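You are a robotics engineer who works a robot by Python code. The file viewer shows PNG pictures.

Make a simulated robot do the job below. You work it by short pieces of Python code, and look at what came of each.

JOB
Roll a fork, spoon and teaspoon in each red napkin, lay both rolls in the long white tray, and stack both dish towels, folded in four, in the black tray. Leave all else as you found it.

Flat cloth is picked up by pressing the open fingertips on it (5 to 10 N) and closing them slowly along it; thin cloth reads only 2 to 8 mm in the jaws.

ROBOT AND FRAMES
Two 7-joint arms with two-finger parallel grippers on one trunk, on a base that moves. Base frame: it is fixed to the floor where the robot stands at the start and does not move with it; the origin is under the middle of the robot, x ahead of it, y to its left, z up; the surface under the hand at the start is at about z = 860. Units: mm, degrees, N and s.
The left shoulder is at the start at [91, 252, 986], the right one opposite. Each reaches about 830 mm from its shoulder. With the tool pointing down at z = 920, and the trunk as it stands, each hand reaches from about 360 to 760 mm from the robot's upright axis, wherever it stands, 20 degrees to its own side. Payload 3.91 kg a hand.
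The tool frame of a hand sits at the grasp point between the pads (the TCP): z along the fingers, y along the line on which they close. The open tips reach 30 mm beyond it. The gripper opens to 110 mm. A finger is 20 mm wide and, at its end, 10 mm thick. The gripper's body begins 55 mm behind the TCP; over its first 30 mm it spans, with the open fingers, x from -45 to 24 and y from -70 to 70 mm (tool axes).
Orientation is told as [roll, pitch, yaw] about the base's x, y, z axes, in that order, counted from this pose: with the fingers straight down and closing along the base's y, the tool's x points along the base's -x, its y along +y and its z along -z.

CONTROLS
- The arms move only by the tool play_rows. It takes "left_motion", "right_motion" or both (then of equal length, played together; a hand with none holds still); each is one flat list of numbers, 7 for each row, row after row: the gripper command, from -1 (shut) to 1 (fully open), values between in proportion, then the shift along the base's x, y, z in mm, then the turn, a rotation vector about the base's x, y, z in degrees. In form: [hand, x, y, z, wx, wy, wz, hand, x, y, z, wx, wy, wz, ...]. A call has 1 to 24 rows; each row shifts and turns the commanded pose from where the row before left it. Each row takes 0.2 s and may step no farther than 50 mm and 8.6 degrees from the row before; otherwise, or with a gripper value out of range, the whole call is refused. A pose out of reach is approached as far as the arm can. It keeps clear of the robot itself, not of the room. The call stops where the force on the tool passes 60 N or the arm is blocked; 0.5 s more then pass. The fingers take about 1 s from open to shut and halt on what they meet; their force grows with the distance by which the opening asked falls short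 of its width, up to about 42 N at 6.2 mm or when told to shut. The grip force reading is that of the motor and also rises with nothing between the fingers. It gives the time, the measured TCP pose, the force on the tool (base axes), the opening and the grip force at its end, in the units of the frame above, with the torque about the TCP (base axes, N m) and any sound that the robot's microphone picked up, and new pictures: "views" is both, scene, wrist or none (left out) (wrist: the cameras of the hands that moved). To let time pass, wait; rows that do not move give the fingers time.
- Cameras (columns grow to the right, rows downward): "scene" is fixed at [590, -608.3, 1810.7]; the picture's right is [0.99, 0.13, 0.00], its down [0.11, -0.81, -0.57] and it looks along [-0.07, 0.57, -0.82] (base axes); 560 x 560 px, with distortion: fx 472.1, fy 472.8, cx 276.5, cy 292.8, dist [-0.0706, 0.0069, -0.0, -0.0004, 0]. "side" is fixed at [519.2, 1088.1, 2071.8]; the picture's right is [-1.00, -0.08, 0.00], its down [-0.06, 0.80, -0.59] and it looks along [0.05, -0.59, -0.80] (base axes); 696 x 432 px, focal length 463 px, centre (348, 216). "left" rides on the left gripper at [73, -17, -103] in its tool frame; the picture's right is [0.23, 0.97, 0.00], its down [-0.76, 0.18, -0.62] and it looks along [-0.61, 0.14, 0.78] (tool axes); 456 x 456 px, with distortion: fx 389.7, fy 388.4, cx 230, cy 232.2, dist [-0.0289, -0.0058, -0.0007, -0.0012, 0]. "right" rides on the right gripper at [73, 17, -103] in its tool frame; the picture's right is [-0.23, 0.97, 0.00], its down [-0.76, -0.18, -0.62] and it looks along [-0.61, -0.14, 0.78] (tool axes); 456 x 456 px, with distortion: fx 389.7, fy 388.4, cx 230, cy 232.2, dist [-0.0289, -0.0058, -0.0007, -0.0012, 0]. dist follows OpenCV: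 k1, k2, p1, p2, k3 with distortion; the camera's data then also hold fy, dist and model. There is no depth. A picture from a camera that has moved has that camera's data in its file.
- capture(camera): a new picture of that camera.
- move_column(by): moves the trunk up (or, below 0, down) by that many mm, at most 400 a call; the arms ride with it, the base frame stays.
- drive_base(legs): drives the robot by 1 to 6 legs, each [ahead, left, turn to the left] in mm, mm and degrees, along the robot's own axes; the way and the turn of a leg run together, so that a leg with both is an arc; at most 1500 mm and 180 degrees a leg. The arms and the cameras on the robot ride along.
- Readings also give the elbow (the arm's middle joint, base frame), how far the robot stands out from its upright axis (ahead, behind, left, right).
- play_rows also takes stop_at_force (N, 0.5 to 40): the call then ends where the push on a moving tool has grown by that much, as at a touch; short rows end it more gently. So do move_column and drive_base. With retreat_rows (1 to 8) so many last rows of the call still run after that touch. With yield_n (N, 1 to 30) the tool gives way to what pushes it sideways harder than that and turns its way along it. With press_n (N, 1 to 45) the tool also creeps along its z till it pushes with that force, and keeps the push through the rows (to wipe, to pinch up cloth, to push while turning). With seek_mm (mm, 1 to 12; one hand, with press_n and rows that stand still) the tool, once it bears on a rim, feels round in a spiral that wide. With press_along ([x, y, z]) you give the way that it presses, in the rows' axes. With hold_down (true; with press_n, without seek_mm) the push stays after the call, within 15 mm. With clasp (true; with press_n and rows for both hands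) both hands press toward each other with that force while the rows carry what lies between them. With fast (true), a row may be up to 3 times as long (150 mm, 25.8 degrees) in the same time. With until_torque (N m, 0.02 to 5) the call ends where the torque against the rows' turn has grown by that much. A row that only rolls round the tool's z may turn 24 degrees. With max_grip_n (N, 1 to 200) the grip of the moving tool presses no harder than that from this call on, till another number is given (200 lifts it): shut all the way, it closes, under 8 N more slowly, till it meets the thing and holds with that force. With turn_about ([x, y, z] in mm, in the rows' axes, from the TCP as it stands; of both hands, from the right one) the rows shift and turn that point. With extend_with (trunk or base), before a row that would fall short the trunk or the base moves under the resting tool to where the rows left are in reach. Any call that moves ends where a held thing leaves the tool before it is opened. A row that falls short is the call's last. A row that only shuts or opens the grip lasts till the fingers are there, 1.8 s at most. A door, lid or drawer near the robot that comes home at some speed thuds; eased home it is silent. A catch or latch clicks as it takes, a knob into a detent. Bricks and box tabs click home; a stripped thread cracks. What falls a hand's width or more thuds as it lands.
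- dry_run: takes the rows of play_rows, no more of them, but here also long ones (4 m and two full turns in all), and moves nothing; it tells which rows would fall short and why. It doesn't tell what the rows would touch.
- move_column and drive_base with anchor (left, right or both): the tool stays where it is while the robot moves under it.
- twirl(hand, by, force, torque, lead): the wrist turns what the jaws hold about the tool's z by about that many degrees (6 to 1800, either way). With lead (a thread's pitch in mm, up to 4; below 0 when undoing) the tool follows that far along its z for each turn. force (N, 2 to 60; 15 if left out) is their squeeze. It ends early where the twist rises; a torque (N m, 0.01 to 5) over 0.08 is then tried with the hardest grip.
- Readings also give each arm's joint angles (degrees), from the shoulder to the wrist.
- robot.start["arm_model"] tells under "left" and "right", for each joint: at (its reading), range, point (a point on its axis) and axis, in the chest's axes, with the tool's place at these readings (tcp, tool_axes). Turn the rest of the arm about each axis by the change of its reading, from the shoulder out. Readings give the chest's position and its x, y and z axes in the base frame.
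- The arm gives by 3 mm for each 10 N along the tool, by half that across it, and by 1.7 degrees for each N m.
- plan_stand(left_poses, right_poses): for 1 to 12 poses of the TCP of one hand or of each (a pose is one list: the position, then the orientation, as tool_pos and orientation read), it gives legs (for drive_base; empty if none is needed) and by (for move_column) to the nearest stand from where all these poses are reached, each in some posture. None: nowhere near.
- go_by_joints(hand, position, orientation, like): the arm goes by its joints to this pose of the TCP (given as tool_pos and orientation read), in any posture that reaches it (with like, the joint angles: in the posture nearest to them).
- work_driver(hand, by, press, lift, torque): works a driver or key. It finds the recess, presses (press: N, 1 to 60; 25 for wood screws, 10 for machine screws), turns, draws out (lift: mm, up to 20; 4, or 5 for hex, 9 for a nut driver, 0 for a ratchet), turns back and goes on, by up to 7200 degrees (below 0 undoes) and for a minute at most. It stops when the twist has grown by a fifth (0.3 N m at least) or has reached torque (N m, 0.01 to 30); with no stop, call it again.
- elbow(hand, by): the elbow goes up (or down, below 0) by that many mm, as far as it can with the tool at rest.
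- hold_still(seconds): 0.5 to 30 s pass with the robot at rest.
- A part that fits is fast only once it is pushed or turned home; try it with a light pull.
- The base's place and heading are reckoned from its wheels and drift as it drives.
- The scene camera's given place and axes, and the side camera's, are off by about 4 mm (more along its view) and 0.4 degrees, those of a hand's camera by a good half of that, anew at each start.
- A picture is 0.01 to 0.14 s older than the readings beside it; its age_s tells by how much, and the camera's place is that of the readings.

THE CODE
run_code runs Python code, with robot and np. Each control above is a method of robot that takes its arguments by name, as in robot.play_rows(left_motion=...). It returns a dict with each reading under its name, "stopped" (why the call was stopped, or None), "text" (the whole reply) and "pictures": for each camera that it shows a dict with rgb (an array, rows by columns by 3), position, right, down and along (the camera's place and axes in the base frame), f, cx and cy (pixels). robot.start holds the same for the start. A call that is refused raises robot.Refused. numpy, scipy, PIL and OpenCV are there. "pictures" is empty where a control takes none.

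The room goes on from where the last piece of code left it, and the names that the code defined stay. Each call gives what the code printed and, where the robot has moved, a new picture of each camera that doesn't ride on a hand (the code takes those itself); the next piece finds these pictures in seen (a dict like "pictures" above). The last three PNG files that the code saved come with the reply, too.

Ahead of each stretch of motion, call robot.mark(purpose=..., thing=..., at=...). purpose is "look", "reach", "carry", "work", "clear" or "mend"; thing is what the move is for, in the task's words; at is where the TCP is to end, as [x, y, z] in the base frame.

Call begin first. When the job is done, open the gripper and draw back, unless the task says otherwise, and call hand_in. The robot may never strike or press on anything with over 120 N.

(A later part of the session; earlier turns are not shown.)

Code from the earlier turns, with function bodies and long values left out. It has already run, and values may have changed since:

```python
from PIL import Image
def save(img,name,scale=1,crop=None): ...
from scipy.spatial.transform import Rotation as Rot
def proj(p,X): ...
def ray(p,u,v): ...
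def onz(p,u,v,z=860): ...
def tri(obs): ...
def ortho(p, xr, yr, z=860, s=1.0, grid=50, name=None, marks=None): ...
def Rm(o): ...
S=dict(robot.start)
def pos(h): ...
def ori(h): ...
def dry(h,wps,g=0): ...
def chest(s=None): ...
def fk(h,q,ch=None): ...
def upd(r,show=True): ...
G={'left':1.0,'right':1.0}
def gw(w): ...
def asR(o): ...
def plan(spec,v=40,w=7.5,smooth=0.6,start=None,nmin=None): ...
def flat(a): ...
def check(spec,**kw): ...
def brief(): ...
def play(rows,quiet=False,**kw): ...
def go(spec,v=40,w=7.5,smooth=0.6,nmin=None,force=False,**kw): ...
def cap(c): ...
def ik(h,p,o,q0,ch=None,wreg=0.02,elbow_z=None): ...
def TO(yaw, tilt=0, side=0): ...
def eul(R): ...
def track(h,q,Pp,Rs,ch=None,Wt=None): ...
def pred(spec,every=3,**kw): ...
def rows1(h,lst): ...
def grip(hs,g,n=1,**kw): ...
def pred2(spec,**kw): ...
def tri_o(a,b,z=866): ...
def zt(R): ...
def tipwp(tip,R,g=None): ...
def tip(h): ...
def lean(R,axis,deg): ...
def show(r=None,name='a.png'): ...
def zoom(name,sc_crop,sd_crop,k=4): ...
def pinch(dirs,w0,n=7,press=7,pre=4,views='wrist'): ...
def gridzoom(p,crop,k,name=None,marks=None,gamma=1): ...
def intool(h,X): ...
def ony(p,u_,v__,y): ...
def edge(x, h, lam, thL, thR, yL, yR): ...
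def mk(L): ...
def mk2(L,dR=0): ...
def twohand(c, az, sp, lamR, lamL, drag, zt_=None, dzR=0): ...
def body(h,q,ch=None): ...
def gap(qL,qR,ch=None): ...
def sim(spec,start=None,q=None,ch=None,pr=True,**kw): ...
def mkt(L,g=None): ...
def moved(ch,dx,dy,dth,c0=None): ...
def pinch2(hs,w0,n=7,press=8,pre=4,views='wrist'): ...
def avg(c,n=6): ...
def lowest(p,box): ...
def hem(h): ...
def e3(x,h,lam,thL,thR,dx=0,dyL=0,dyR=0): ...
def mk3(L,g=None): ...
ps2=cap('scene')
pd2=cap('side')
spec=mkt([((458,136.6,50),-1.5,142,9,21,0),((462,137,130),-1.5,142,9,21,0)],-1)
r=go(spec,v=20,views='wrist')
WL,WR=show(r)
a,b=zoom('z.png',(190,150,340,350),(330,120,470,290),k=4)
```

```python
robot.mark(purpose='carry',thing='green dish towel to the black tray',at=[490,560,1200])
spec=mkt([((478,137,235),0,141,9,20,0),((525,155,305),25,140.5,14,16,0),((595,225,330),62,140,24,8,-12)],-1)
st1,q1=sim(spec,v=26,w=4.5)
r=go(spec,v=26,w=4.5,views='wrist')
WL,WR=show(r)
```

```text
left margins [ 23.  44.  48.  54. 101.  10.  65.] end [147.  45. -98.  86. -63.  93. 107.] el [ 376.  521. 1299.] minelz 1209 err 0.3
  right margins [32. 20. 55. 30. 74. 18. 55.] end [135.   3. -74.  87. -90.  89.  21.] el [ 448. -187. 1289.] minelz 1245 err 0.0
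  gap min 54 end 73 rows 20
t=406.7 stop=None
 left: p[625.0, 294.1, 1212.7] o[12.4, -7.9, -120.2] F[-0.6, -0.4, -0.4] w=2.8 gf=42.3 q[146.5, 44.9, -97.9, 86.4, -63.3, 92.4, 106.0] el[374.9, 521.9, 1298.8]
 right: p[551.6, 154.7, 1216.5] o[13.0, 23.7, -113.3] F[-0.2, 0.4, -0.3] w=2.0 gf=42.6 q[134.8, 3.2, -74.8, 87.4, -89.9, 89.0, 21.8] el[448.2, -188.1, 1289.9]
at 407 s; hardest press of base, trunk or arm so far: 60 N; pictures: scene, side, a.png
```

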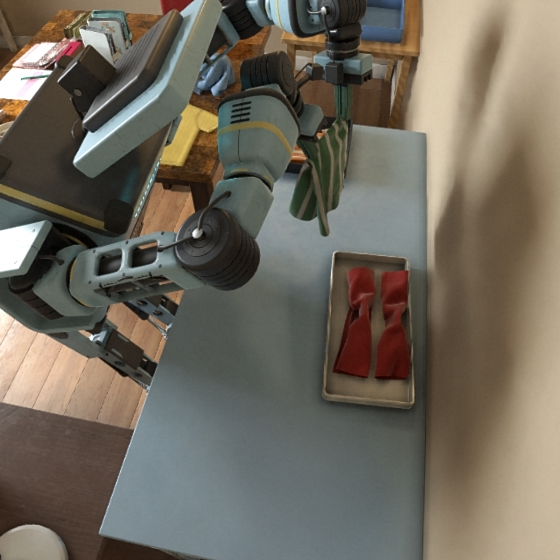

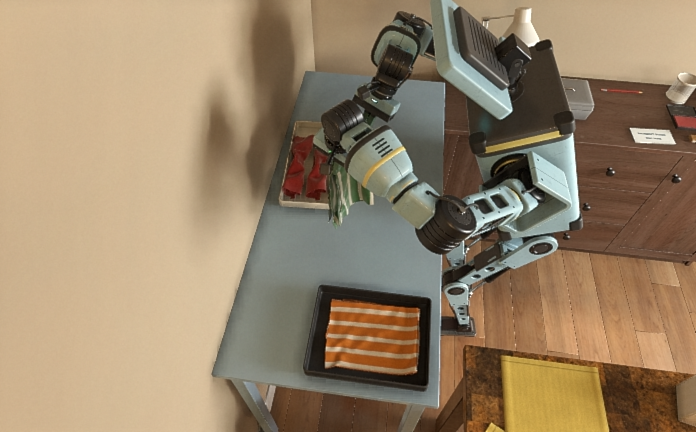

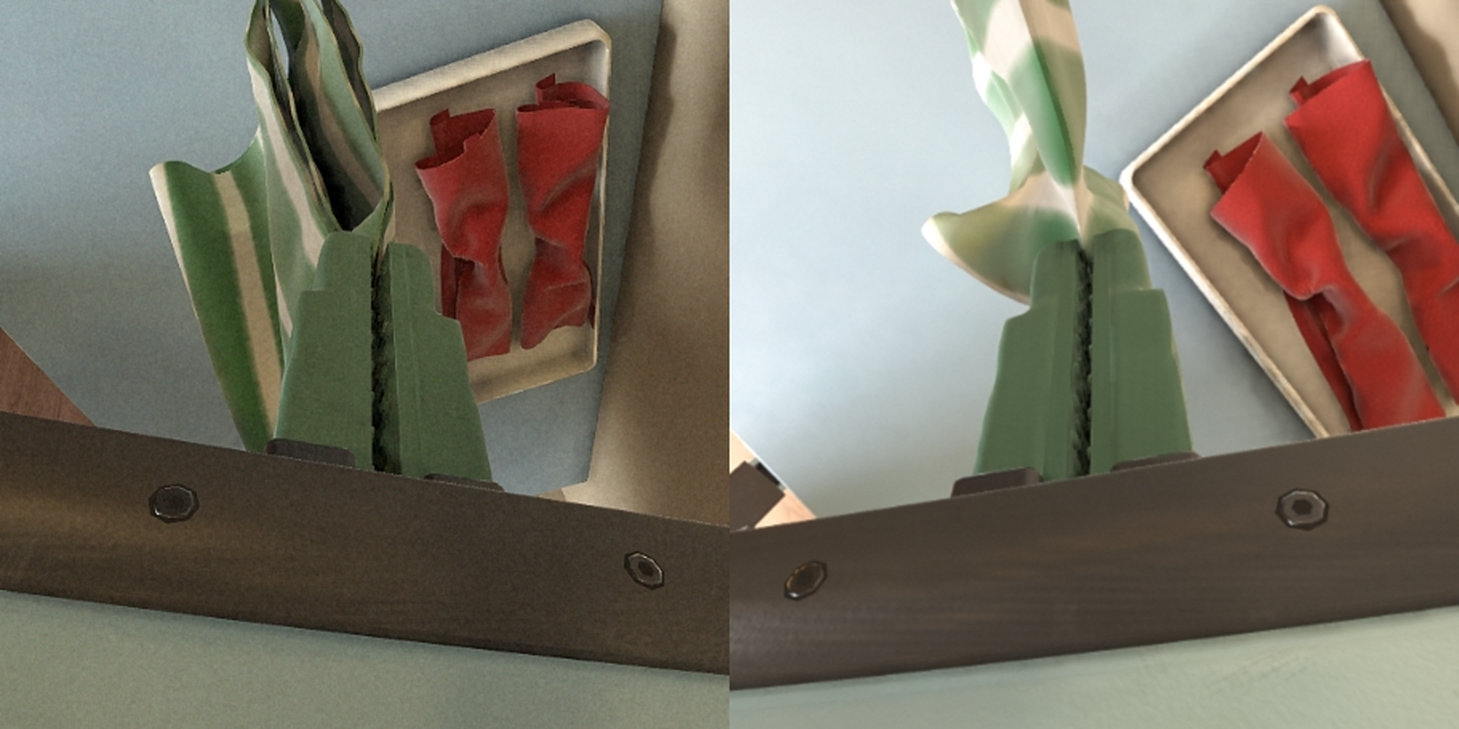

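```python
stn={h:(pos(h),Rm(ori(h)),-1) for h in G}; qn={h:S[h+'_joint angles'] for h in G}
for dx,dy,dth,lr,ll in [(-20,176,20,24,8),(-20,195,21,14,10),(-20,205,23,10,12),(-20,195,25,10,12),(-15,210,20,12,10)]:
    ch2,f,Rz=moved(chest(),dx,dy,dth); st2={h:(f(stn[h][0]),Rz*stn[h][1],-1) for h in G}
    print(dx,dy,dth,lr,ll,[st2[h][0].round(0) for h in G])
    sim(mkt([((630,598,270),87.5,141,lr,ll,-26),((505,601,160),87.5,141,lr,ll,-26),((386,607,48),87.5,141,lr,ll,-25)]),start=st2,q=qn,ch=ch2)
```

```text
-20 176 20 24 8 [array([ 494.,  639., 1213.]), array([ 473.,  483., 1216.])]
  left margins [24. 62. 33. 17. 63. 23. 56.] end [ 124.   80. -114.  127. -101.   52.  116.] el [  21.  829. 1168.] minelz 1168 err 0.3
  right margins [ 35.  12.  45.  42.  36.  26. 126.] end [ 113.  -11. -102.  102. -128.   80.   46.] el [ 476.  209. 1151.] minelz 1151 err 0.3
  gap min 74 end 74 rows 13
-20 195 21 14 10 [array([ 487.,  665., 1213.]), array([ 468.,  509., 1216.])]
  left margins [24. 60. 33. 17. 64. 23. 54.] end [ 124.   77. -114.  127. -100.   51.  118.] el [  27.  848. 1169.] minelz 1169 err 0.3
  right margins [ 35.   9.  45.  45.  46.  26. 126.] end [ 116.  -14. -102.   99. -118.   86.   46.] el [ 470.  245. 1168.] minelz 1168 err 0.3
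  gap min 51 end 51 rows 13
-20 205 23 10 12 [array([ 472.,  690., 1213.]), array([ 459.,  533., 1216.])]
  left margins [24. 57. 34. 18. 66. 23. 55.] end [ 122.   73. -113.  126.  -98.   49.  117.] el [  30.  856. 1171.] minelz 1171 err 0.3
  right margins [ 35.  11.  45.  44.  50.  25. 125.] end [ 116.  -12. -102.  100. -114.   89.   47.] el [ 474.  264. 1171.] minelz 1171 err 0.3
  gap min 45 end 45 rows 13
-20 195 25 10 12 [array([ 457.,  693., 1213.]), array([ 450.,  536., 1216.])]
  left margins [24. 53. 35. 21. 68. 23. 58.] end [ 122.   70. -112.  123.  -96.   49.  114.] el [  25.  845. 1172.] minelz 1172 err 0.3
  right margins [ 35.  11.  45.  45.  50.  25. 125.] end [ 116.  -12. -102.   99. -114.   89.   47.] el [ 476.  265. 1170.] minelz 1170 err 0.3
  gap min 45 end 45 rows 14
-15 210 20 12 10 [array([ 499.,  673., 1213.]), array([ 478.,  517., 1216.])]
  left margins [24. 62. 32. 13. 61. 23. 50.] end [ 124.   78. -115.  131. -103.   51.  122.] el [  35.  863. 1169.] minelz 1169 err 0.3
  right margins [ 35.   9.  45.  43.  48.  26. 126.] end [ 116.  -14. -102.  101. -116.   87.   46.] el [ 472.  255. 1171.] minelz 1171 err 0.3
  gap min 46 end 46 rows 13
at 407 s; hardest press of base, trunk or arm so far: 60 N; pictures: none, as the robot has not moved
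```

```python
def legto(x1,y1,t1):
    x0,y0,t0=S['robot x, y, heading']; th=np.radians(t1-t0); d=Rot.from_euler('z',-t0,degrees=True).apply([x1-x0,y1-y0,0])[:2]
    M=np.array([[np.sin(th),-(1-np.cos(th))],[1-np.cos(th),np.sin(th)]])/th
    l=np.linalg.solve(M,d); return [float(l[0]),float(l[1]),float(t1-t0)]
leg=legto(72,256,21.7); print(leg)
robot.mark(purpose='carry',thing='green dish towel to the black tray',at=[465,600,1214])
r=upd(robot.drive_base(legs=[leg]),False); brief(); print(S['robot x, y, heading'])
WL,WR=show()
a=ortho(WL,(280,720),(420,780),z=894,s=1.6); b=ortho(WR,(280,720),(420,780),z=900,s=1.6); save(np.hstack([a,b]),'o1.png',1)
```

```text
[16.087411273513702, 194.01606967898388, 23.0]
t=409.6 stop=None
 left: p[476.6, 674.4, 1212.3] o[12.3, -7.9, -97.2] F[-0.3, -0.4, -0.3] w=2.8 gf=41.9 q[146.6, 44.9, -97.9, 86.5, -63.4, 92.4, 106.4] el[158.9, 788.1, 1299.0]
 right: p[463.1, 518.6, 1216.1] o[13.2, 23.6, -90.2] F[-0.1, 0.3, -0.2] w=2.0 gf=41.5 q[134.8, 3.2, -74.8, 87.5, -90.0, 88.9, 21.5] el[500.1, 162.0, 1289.9]
[71.0, 253.0, 21.3]
at 410 s; hardest press of base, trunk or arm so far: 60 N; pictures: scene, side, a.png, o1.png
```

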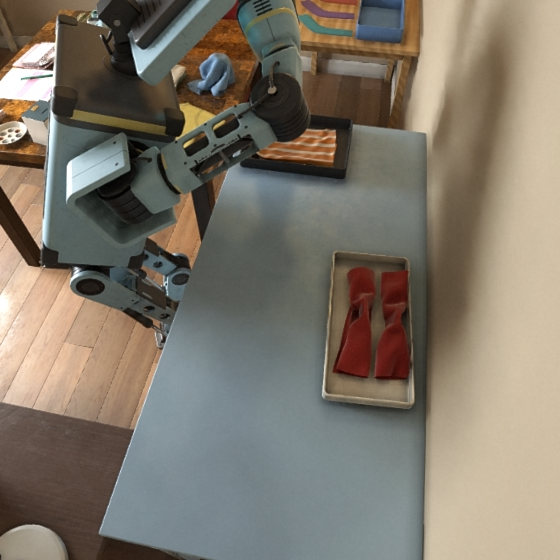

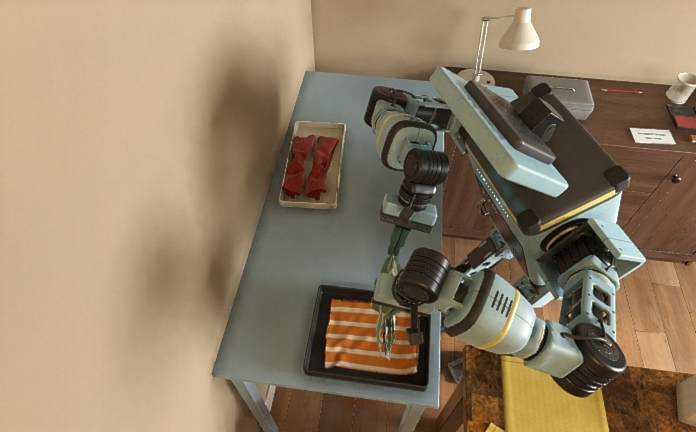

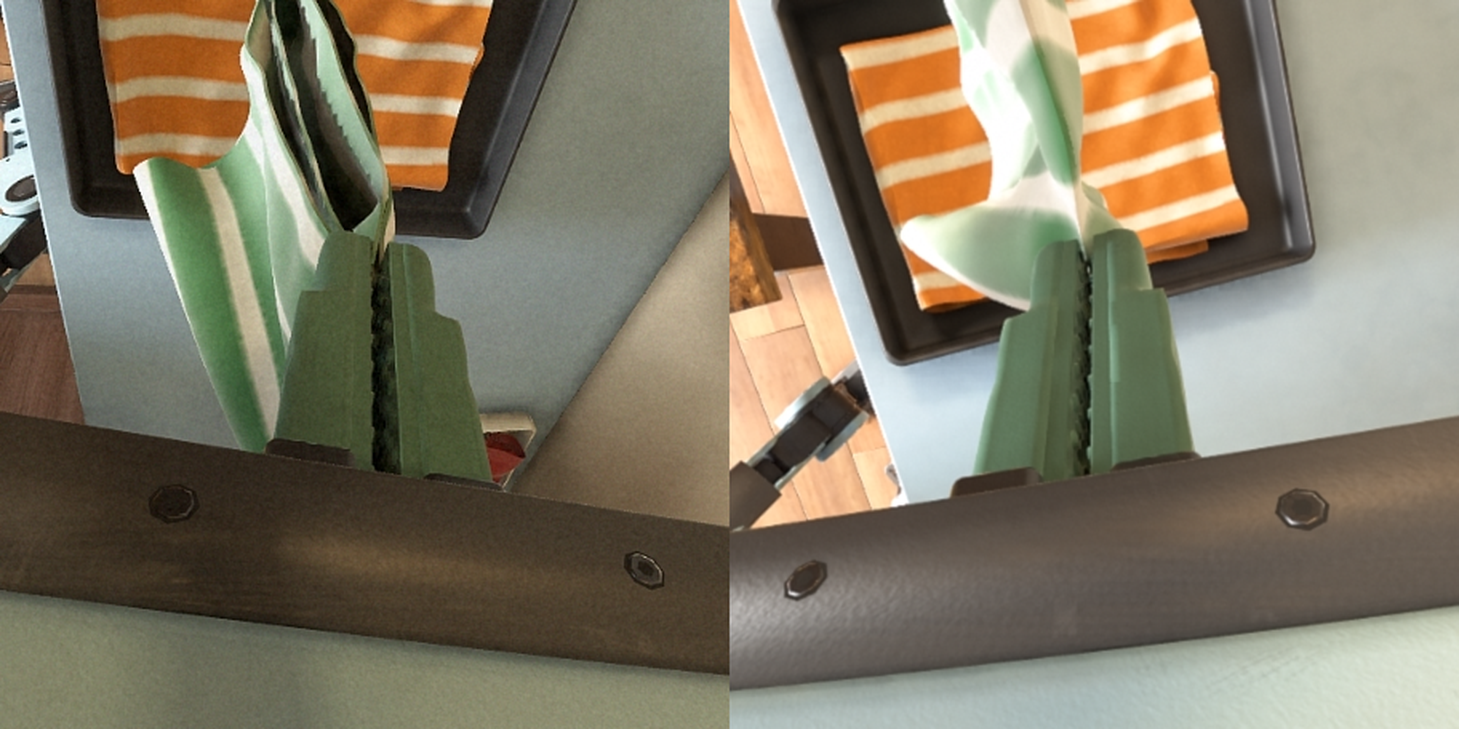

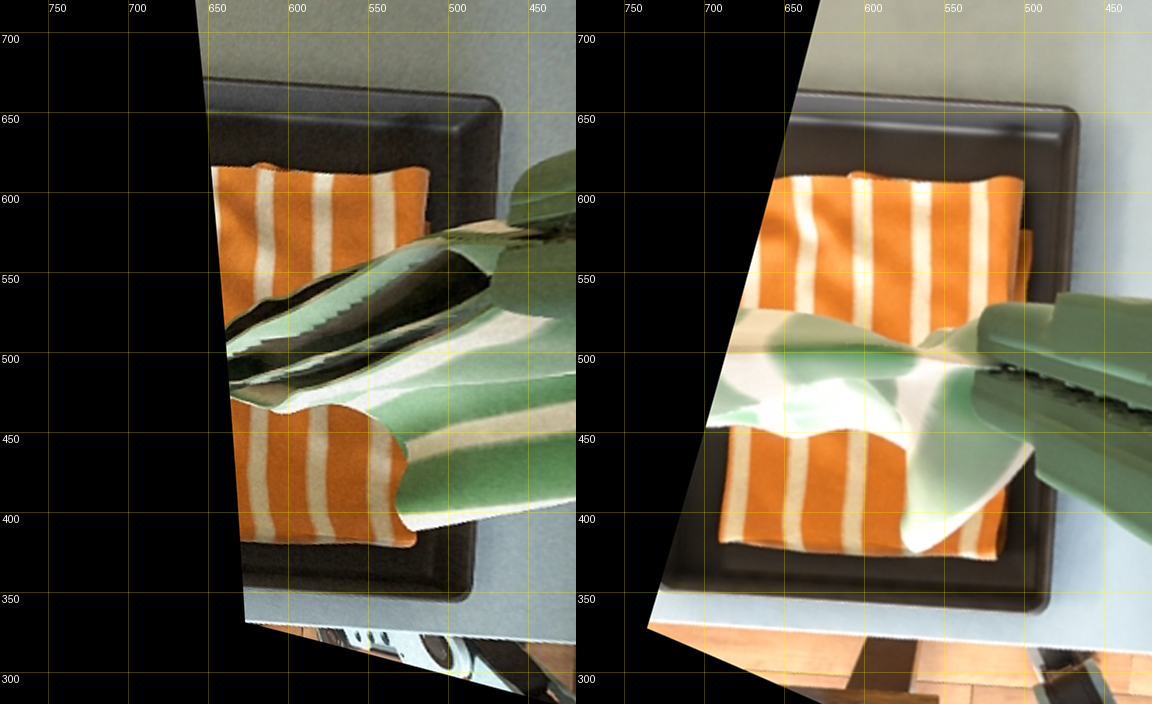

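```python
L1=[((590,592,325),86,141,14,10,-20),((634,588,280),86.5,142,11,12,-25)]
sim(mkt(L1,-1),v=20)
robot.mark(purpose='carry',thing='green dish towel onto the orange one in the black tray',at=[388,608,930])
r=go(mkt(L1,-1),v=20,w=4)
r=upd(robot.hold_still(seconds=1),False)
WL,WR=show(); pd=cap('side'); ps=cap('scene')
A=gridzoom(pd,(290,230,440,390),6,gamma=0.7); B=gridzoom(ps,(290,60,380,180),8,gamma=0.6); Image.fromarray(np.hstack([A,B])).save('g1.png')
```

```text
left margins [23. 53. 49. 57. 96. 23. 66.] end [134.  30. -97.  62. -68.  75.  95.] el [ 250.  743. 1264.] minelz 1264 err 0.3
  right margins [ 34.  23.  60.  57.  65.  22. 150.] end [133.   0. -87.  65. -99.  89.  -3.] el [ 498.  181. 1272.] minelz 1272 err 0.2
  gap min 49 end 49 rows 10
t=412.4 stop=None
 left: p[627.2, 664.5, 1160.5] o[25.6, -10.8, -98.8] F[-0.1, -0.5, -0.6] w=2.8 gf=42.3 q[133.1, 29.5, -95.2, 62.2, -68.6, 75.2, 95.4] el[252.0, 743.0, 1261.3]
 right: p[617.2, 511.4, 1166.8] o[25.5, 10.2, -88.6] F[-0.1, 1.0, -0.2] w=2.0 gf=42.1 q[132.4, 0.5, -86.5, 65.8, -99.5, 89.2, -2.7] el[500.0, 179.0, 1271.0]
at 414 s; hardest press of base, trunk or arm so far: 60 N; pictures: scene, side, a.png, g1.png
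```

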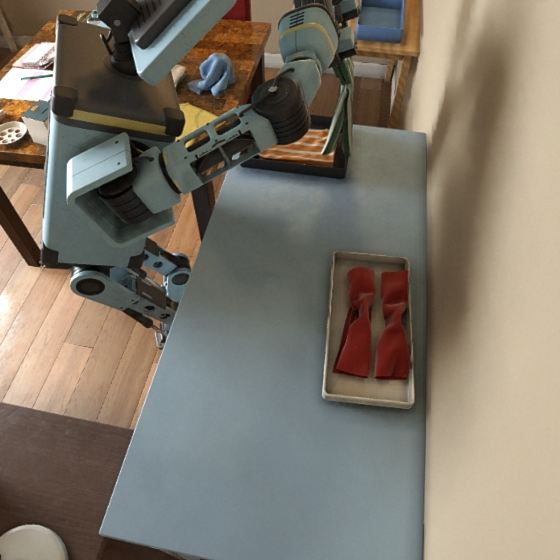

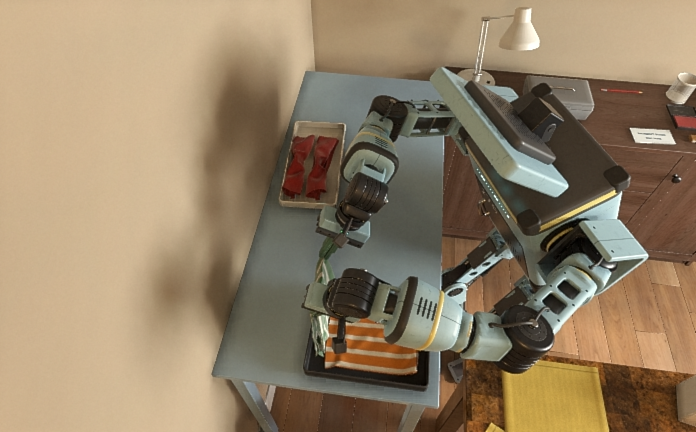

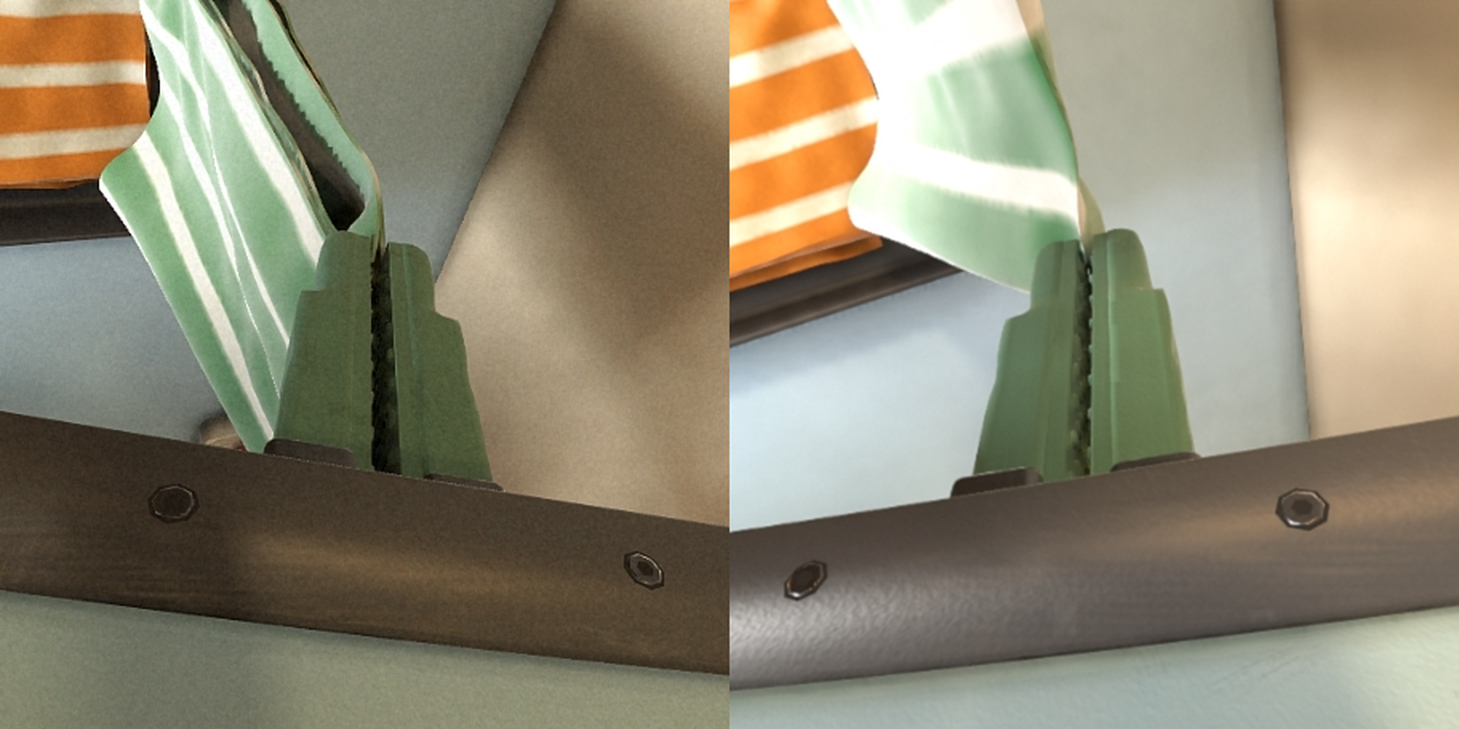

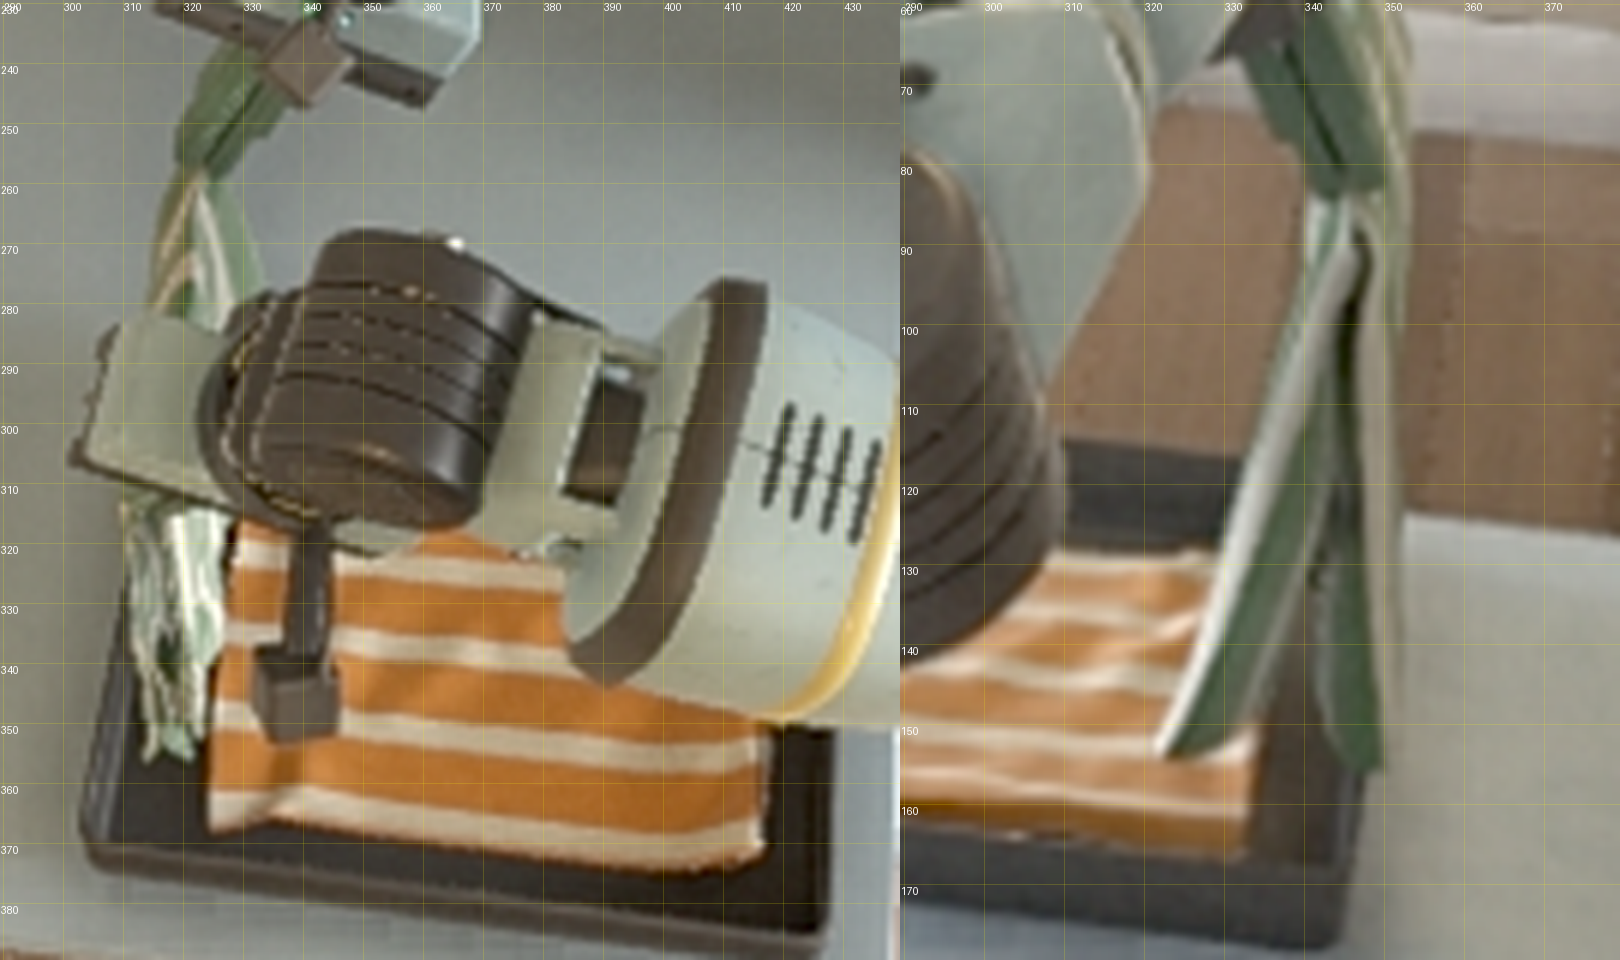

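```python
print('near crease corner',tri([(ps,322,153.5),(WL,100/1.6,185/1.6),(WR,(850-729.6)/1.6,215/1.6)]))
for z in (895,910): print('open corners',onz(pd,320,356,z).round(0),onz(pd,314,356,z).round(0))
print('orange far corners',onz(pd,324,368,875).round(0),onz(pd,331,298.5,875).round(0),'near',onz(pd,416,371,875).round(0),onz(pd,419,308,875).round(0))
```

```text
near crease corner (array([579.16576798, 524.72054943, 912.84983732]), [3.721888530909534, 7.275198606353431, 4.682992976754435])
open corners [624. 675. 895.] [640. 676. 895.]
open corners [623. 680. 910.] [638. 681. 910.]
orange far corners [612. 698. 875.] [614. 500. 875.] near [375. 687. 875.] [365. 510. 875.]
at 414 s; hardest press of base, trunk or arm so far: 60 N; pictures: none, as the robot has not moved
```

```python
L2=[((626,589,252),86.5,142,11,12,-25),((582,594,222),87,142,11,12,-25),((510,599,160),87.5,142,11,12,-25),((452,603,106),87.5,142,11,12,-25)]
r=go(mkt(L2,-1),v=18,w=4,views='wrist')
WL,WR=show(r); pd=cap('side'); gridzoom(pd,(290,250,440,400),6,'g1.png',gamma=0.7);
```

```text
t=417.9 stop=None
 left: p[443.0, 680.9, 986.7] o[25.6, -10.9, -97.5] F[0.0, -0.4, -0.1] w=2.8 gf=42.2 q[126.5, 64.8, -106.7, 114.7, -86.7, 55.2, 112.4] el[82.0, 839.1, 1191.9]
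 right: p[436.0, 527.3, 993.7] o[25.5, 9.9, -87.8] F[0.2, 1.1, -0.4] w=2.0 gf=41.7 q[120.8, -6.6, -96.2, 95.3, -110.6, 88.0, 34.7] el[494.0, 221.0, 1200.0]
at 418 s; hardest press of base, trunk or arm so far: 60 N; pictures: scene, side, a.png, g1.png
```

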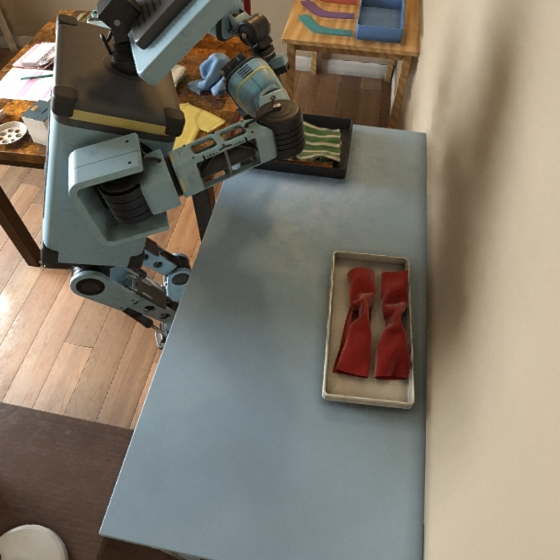

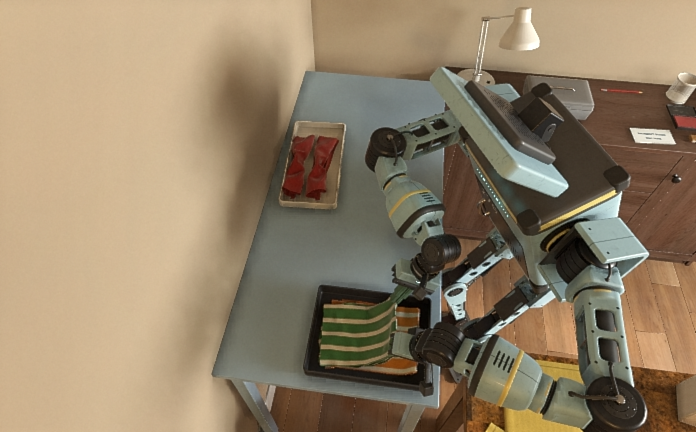

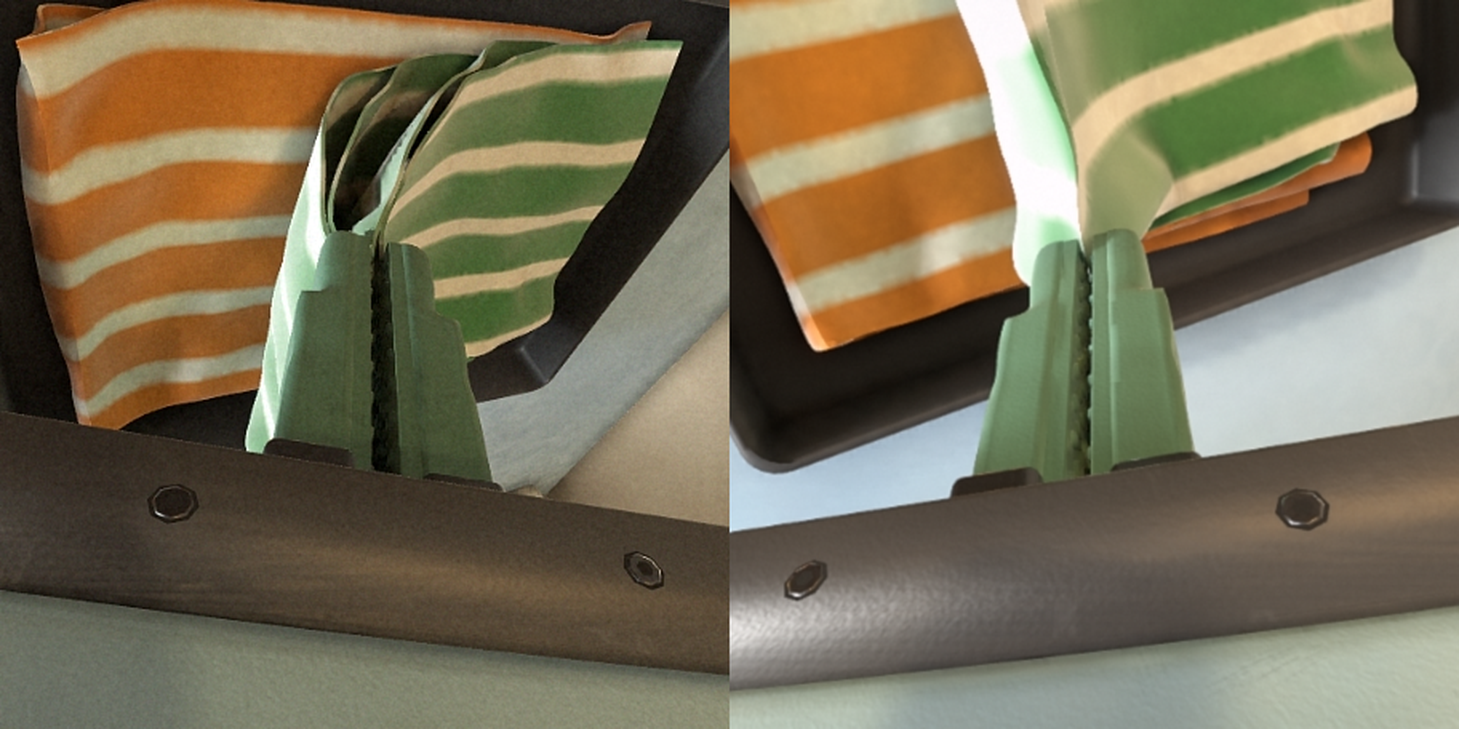

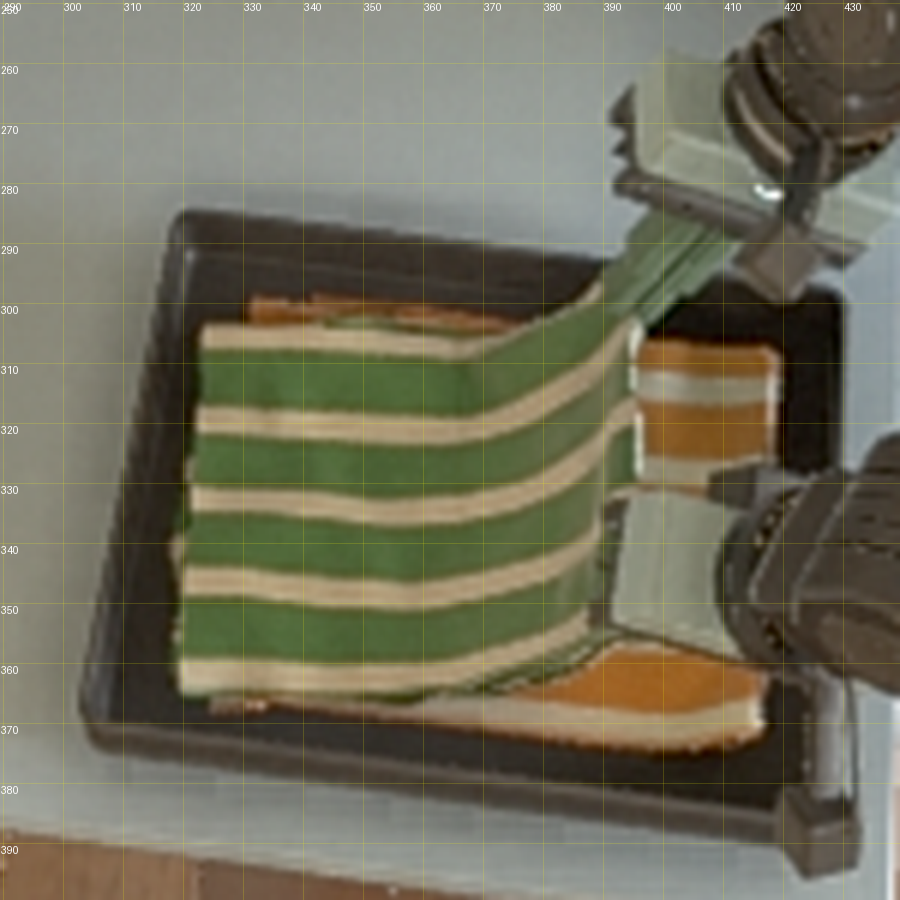

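```python
L3=[((412,603,70),87.5,142,11,12,-25),((386,603,46),87.5,142,11,12,-25)]
sim(mkt(L3,-1),v=15)
r=go(mkt(L3,-1),v=14,w=4,views='wrist',stop_at_force=10)
WL,WR=show(r); pd=cap('side'); gridzoom(pd,(290,250,440,400),6,'g1.png',gamma=0.7);
```

```text
left margins [44. 72. 35. 19. 67. 60. 58.] end [ 121.   75. -112.  125.  -97.   49.  114.] el [  25.  844. 1168.] minelz 1168 err 0.2
  right margins [ 49.  10.  45.  46.  48.  27. 126.] end [ 116.  -13. -102.   98. -116.   88.   46.] el [ 472.  253. 1167.] minelz 1167 err 0.2
  gap min 49 end 49 rows 7
t=422.2 stop=None
 left: p[377.5, 680.7, 926.5] o[25.5, -10.9, -97.6] F[0.1, -0.4, 0.0] w=2.8 gf=41.5 q[119.8, 74.9, -110.0, 124.9, -97.1, 49.8, 114.2] el[25.2, 844.1, 1165.9]
 right: p[370.6, 527.3, 932.8] o[25.4, 9.8, -87.8] F[-0.4, 0.9, -0.2] w=2.0 gf=42.1 q[115.3, -13.4, -101.5, 98.1, -115.7, 88.6, 45.7] el[471.9, 254.1, 1165.2]
at 422 s; hardest press of base, trunk or arm so far: 60 N; pictures: scene, side, a.png, g1.png
```

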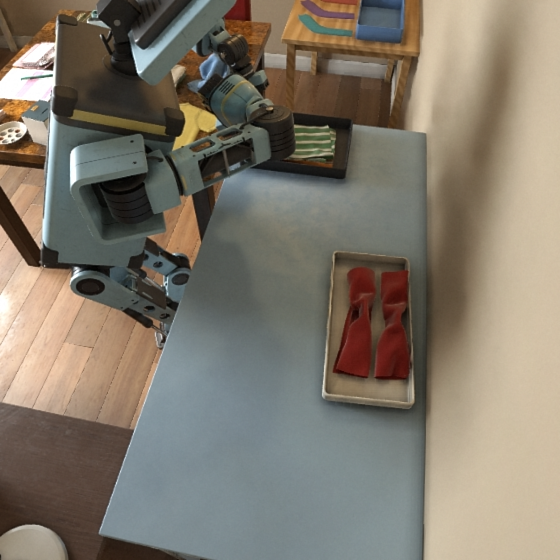

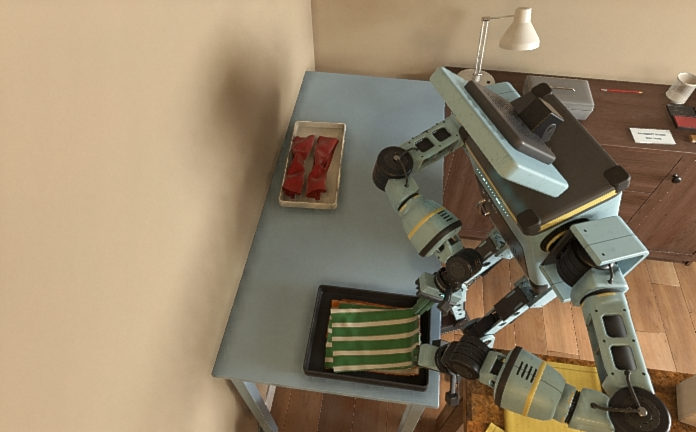

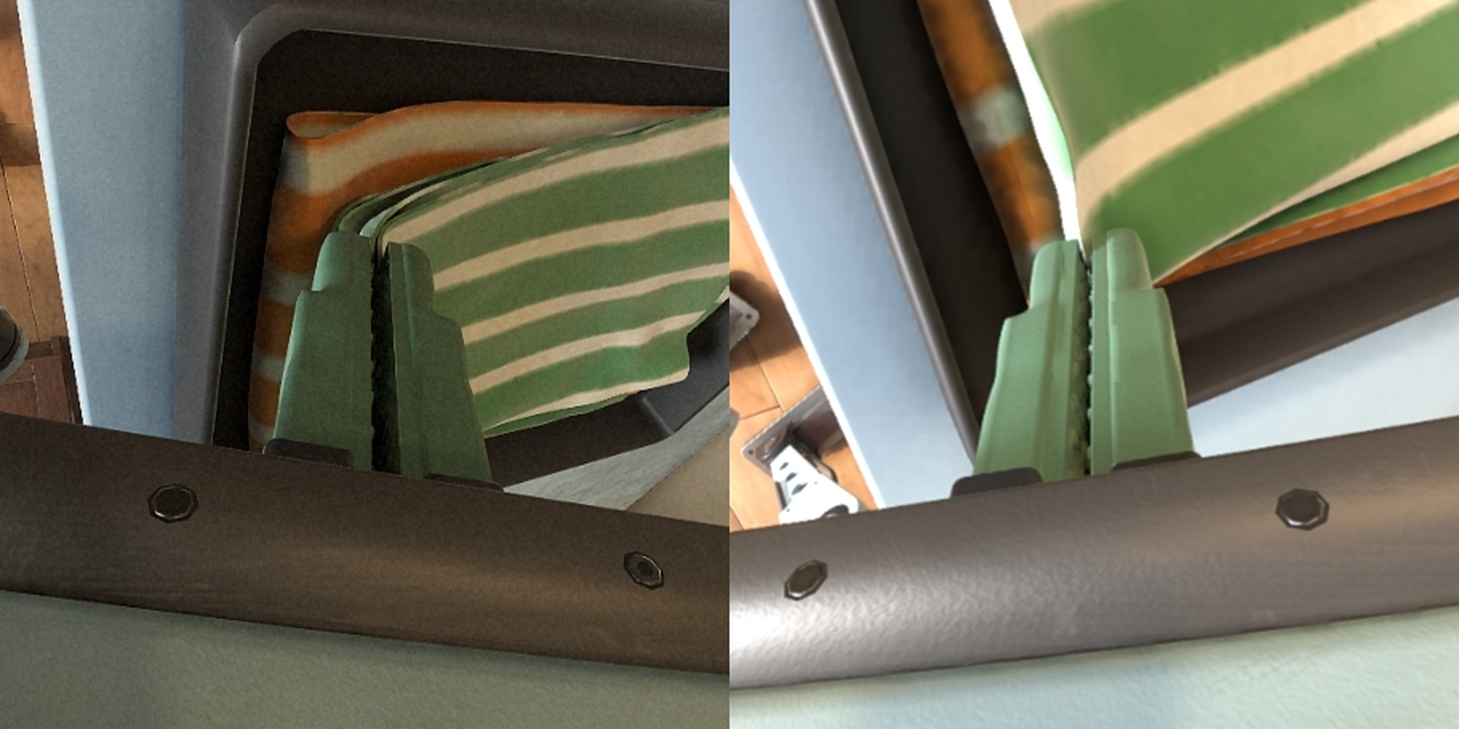

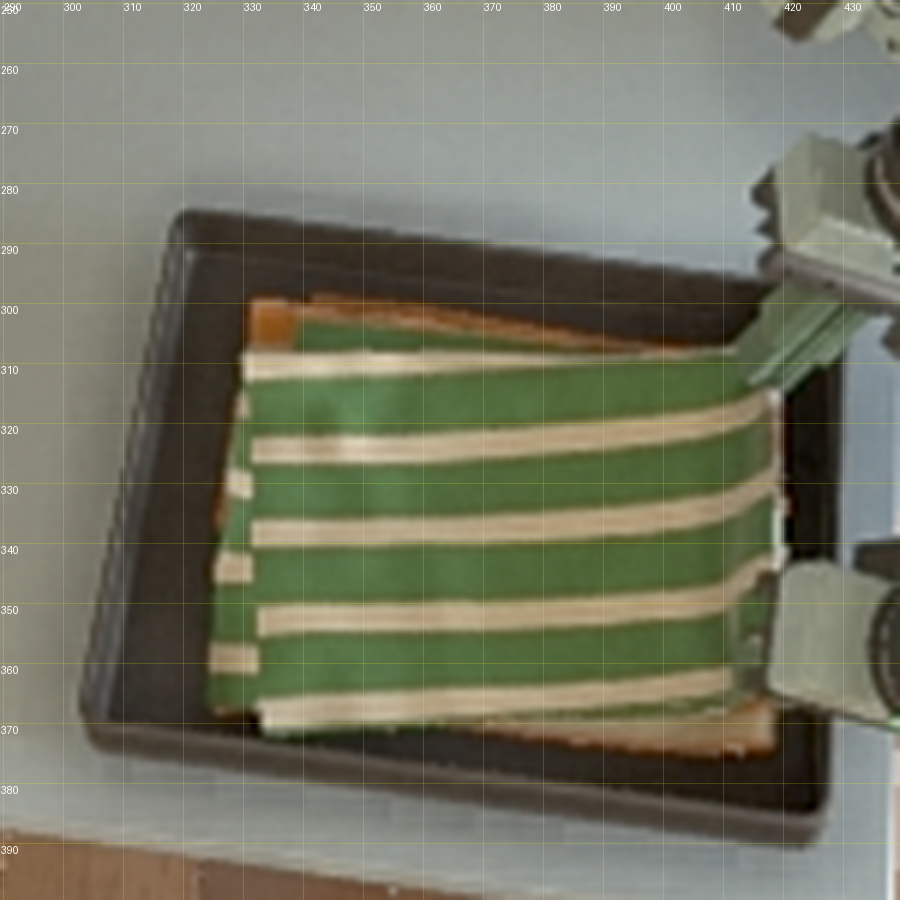

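```python
go(mkt([((386,606,37),87.5,142,11,12,-25)],-1),v=10,quiet=True)
robot.mark(purpose='clear',thing='green dish towel',at=[420,560,1050])
r=play({h:np.array([[gw(26),0,0,0,0,0,0]]*2,float) for h in G},quiet=True)
spec=mkt([((378,606,66),87.5,148,11,12,-23),((410,590,150),87.5,200,10,6,-10)],gw(50))
sim(spec,v=25)
r=go(spec,v=25,w=6,views='wrist')
WL,WR=show(r); pd=cap('side'); gridzoom(pd,(290,250,440,400),6,'g1.png',gamma=0.7);
```

```text
{'left_mean force': [0.02, -0.36, 0.07], 'right_mean force': [-0.3, 0.6, 0.13]}
  left margins [37. 71. 37. 19. 66. 37. 57.] end [ 133.   62. -103.  113.  -80.   78.  115.] el [  93.  834. 1216.] minelz 1163 err 0.2
  right margins [ 50.   9.  45.  41.  47.  23. 126.] end [120.   1. -85. 103. -97.  92.  35.] el [ 515.  184. 1200.] minelz 1160 err 0.0
  gap min 49 end 88 rows 6
t=425.6 stop=None
 left: p[409.0, 693.4, 1033.1] o[9.7, -6.0, -93.7] F[-0.3, 0.0, -0.4] w=49.8 gf=0.1 q[133.6, 61.9, -104.4, 112.6, -79.1, 78.0, 114.9] el[94.1, 834.0, 1218.0]
 right: p[399.5, 485.1, 1039.8] o[10.0, 9.8, -90.7] F[-0.3, 0.0, 0.3] w=50.0 gf=0.0 q[120.3, 0.8, -85.2, 103.3, -96.6, 91.0, 35.4] el[514.1, 184.1, 1203.0]
at 426 s; hardest press of base, trunk or arm so far: 60 N; pictures: scene, side, a.png, g1.png
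```

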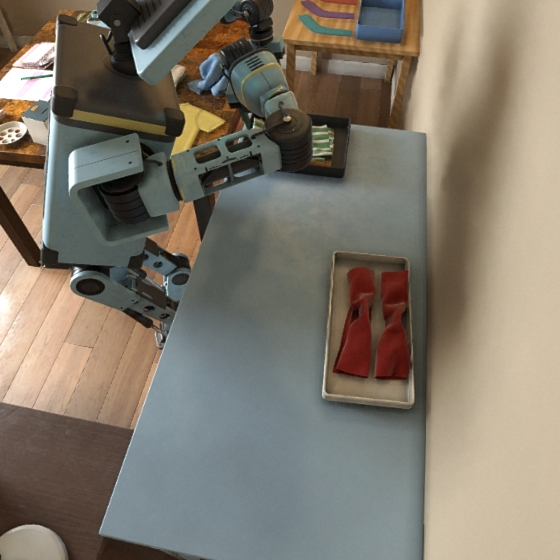

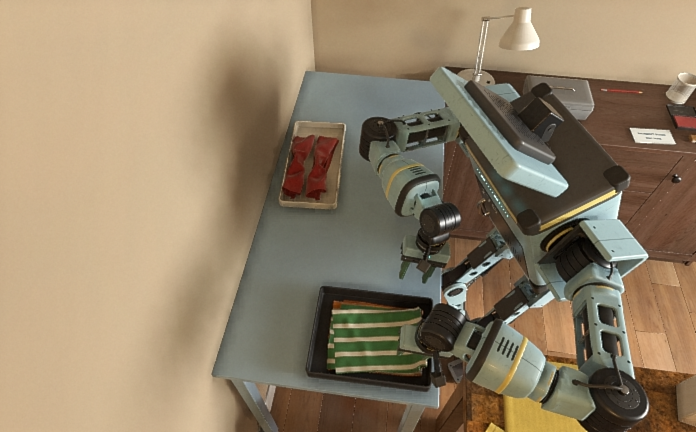

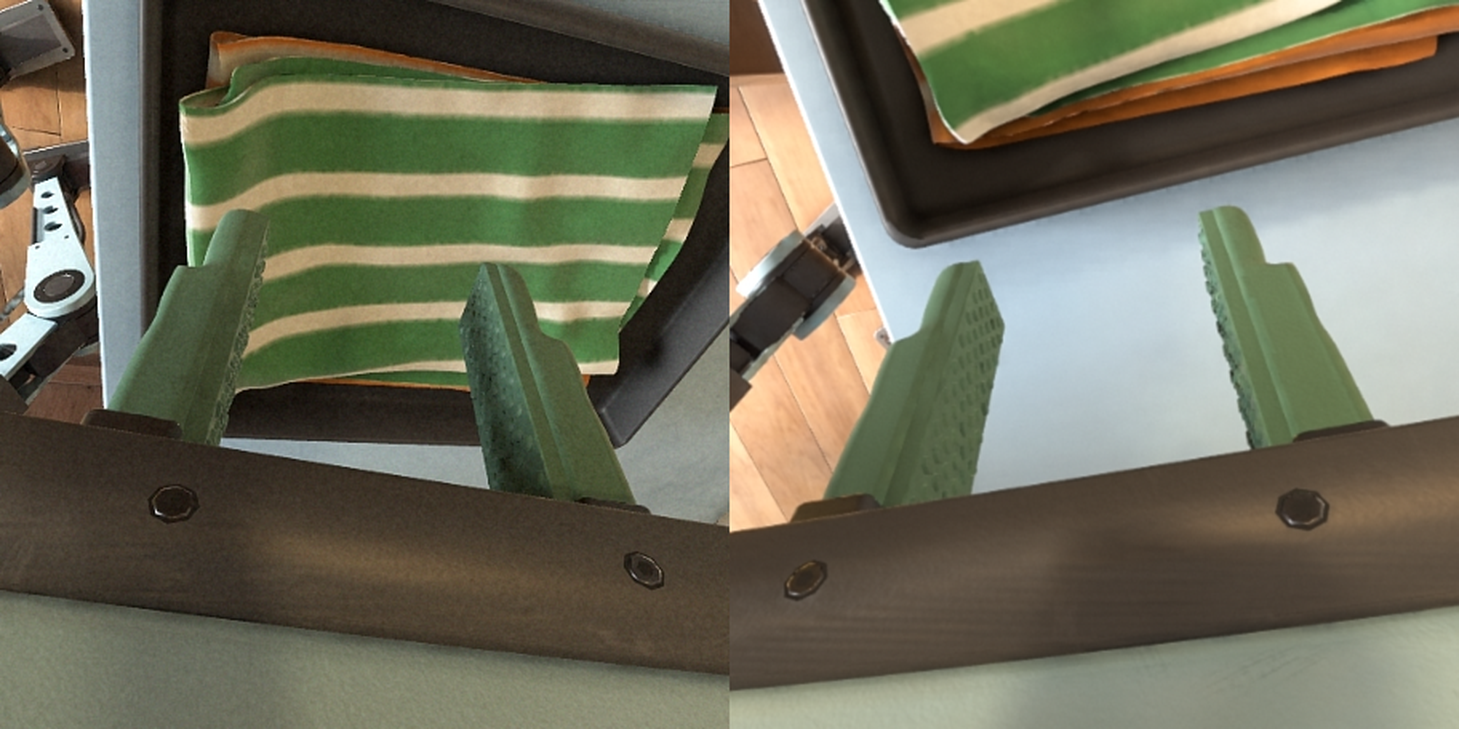

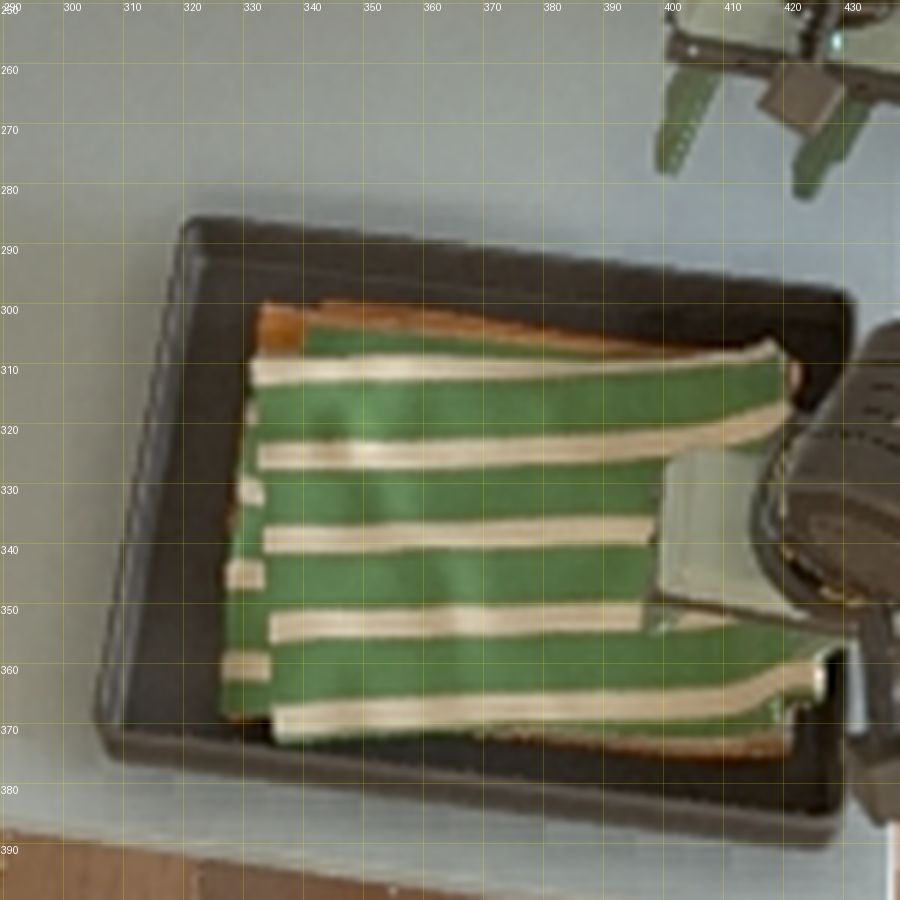

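```python
WL=avg('left',3); WR=avg('right',3); pd=avg('side',3); ps=avg('scene',3)
print('green near-left',tri([(WL,180/1.6,100/1.6),(pd,426.5,364)]))
print('green near-right',tri([(WR,(965-729.6)/1.6,142/1.6),(pd,418.5,306.5)]))
print('orange near-left',tri([(WL,211/1.6,34/1.6),(pd,421,375)]))
print('green far-left',tri([(WL,715/1.6,86/1.6),(pd,335,373)]))
print('green far-right',tri([(WL,619/1.6,373/1.6),(pd,331.5,309)]))
gridzoom(WL,(90,0,300,260),4,'g1.png',gamma=0.6); gridzoom(WR,(70,0,456,170),4,'g2.png',gamma=0.7);
```

```text
green near-left (array([360.93699696, 693.8482471 , 938.75790601]), [5.984971064954758, 5.984971064955044])
green near-right (array([371.50926269, 517.88467218, 900.77738934]), [2.285760933569146, 2.28576093356913])
orange near-left (array([374.9344218 , 729.07224561, 974.02023102]), [0.018571695849494897, 0.018571695849603415])
green far-left (array([582.37701463, 708.23011465, 876.20640534]), [0.8635519129703512, 0.863551912970616])
green far-right (array([608.96120035, 544.28269115, 894.7005451 ]), [3.2130424874273813, 3.213042487427141])
at 426 s; hardest press of base, trunk or arm so far: 60 N; pictures: g1.png, g2.png
```

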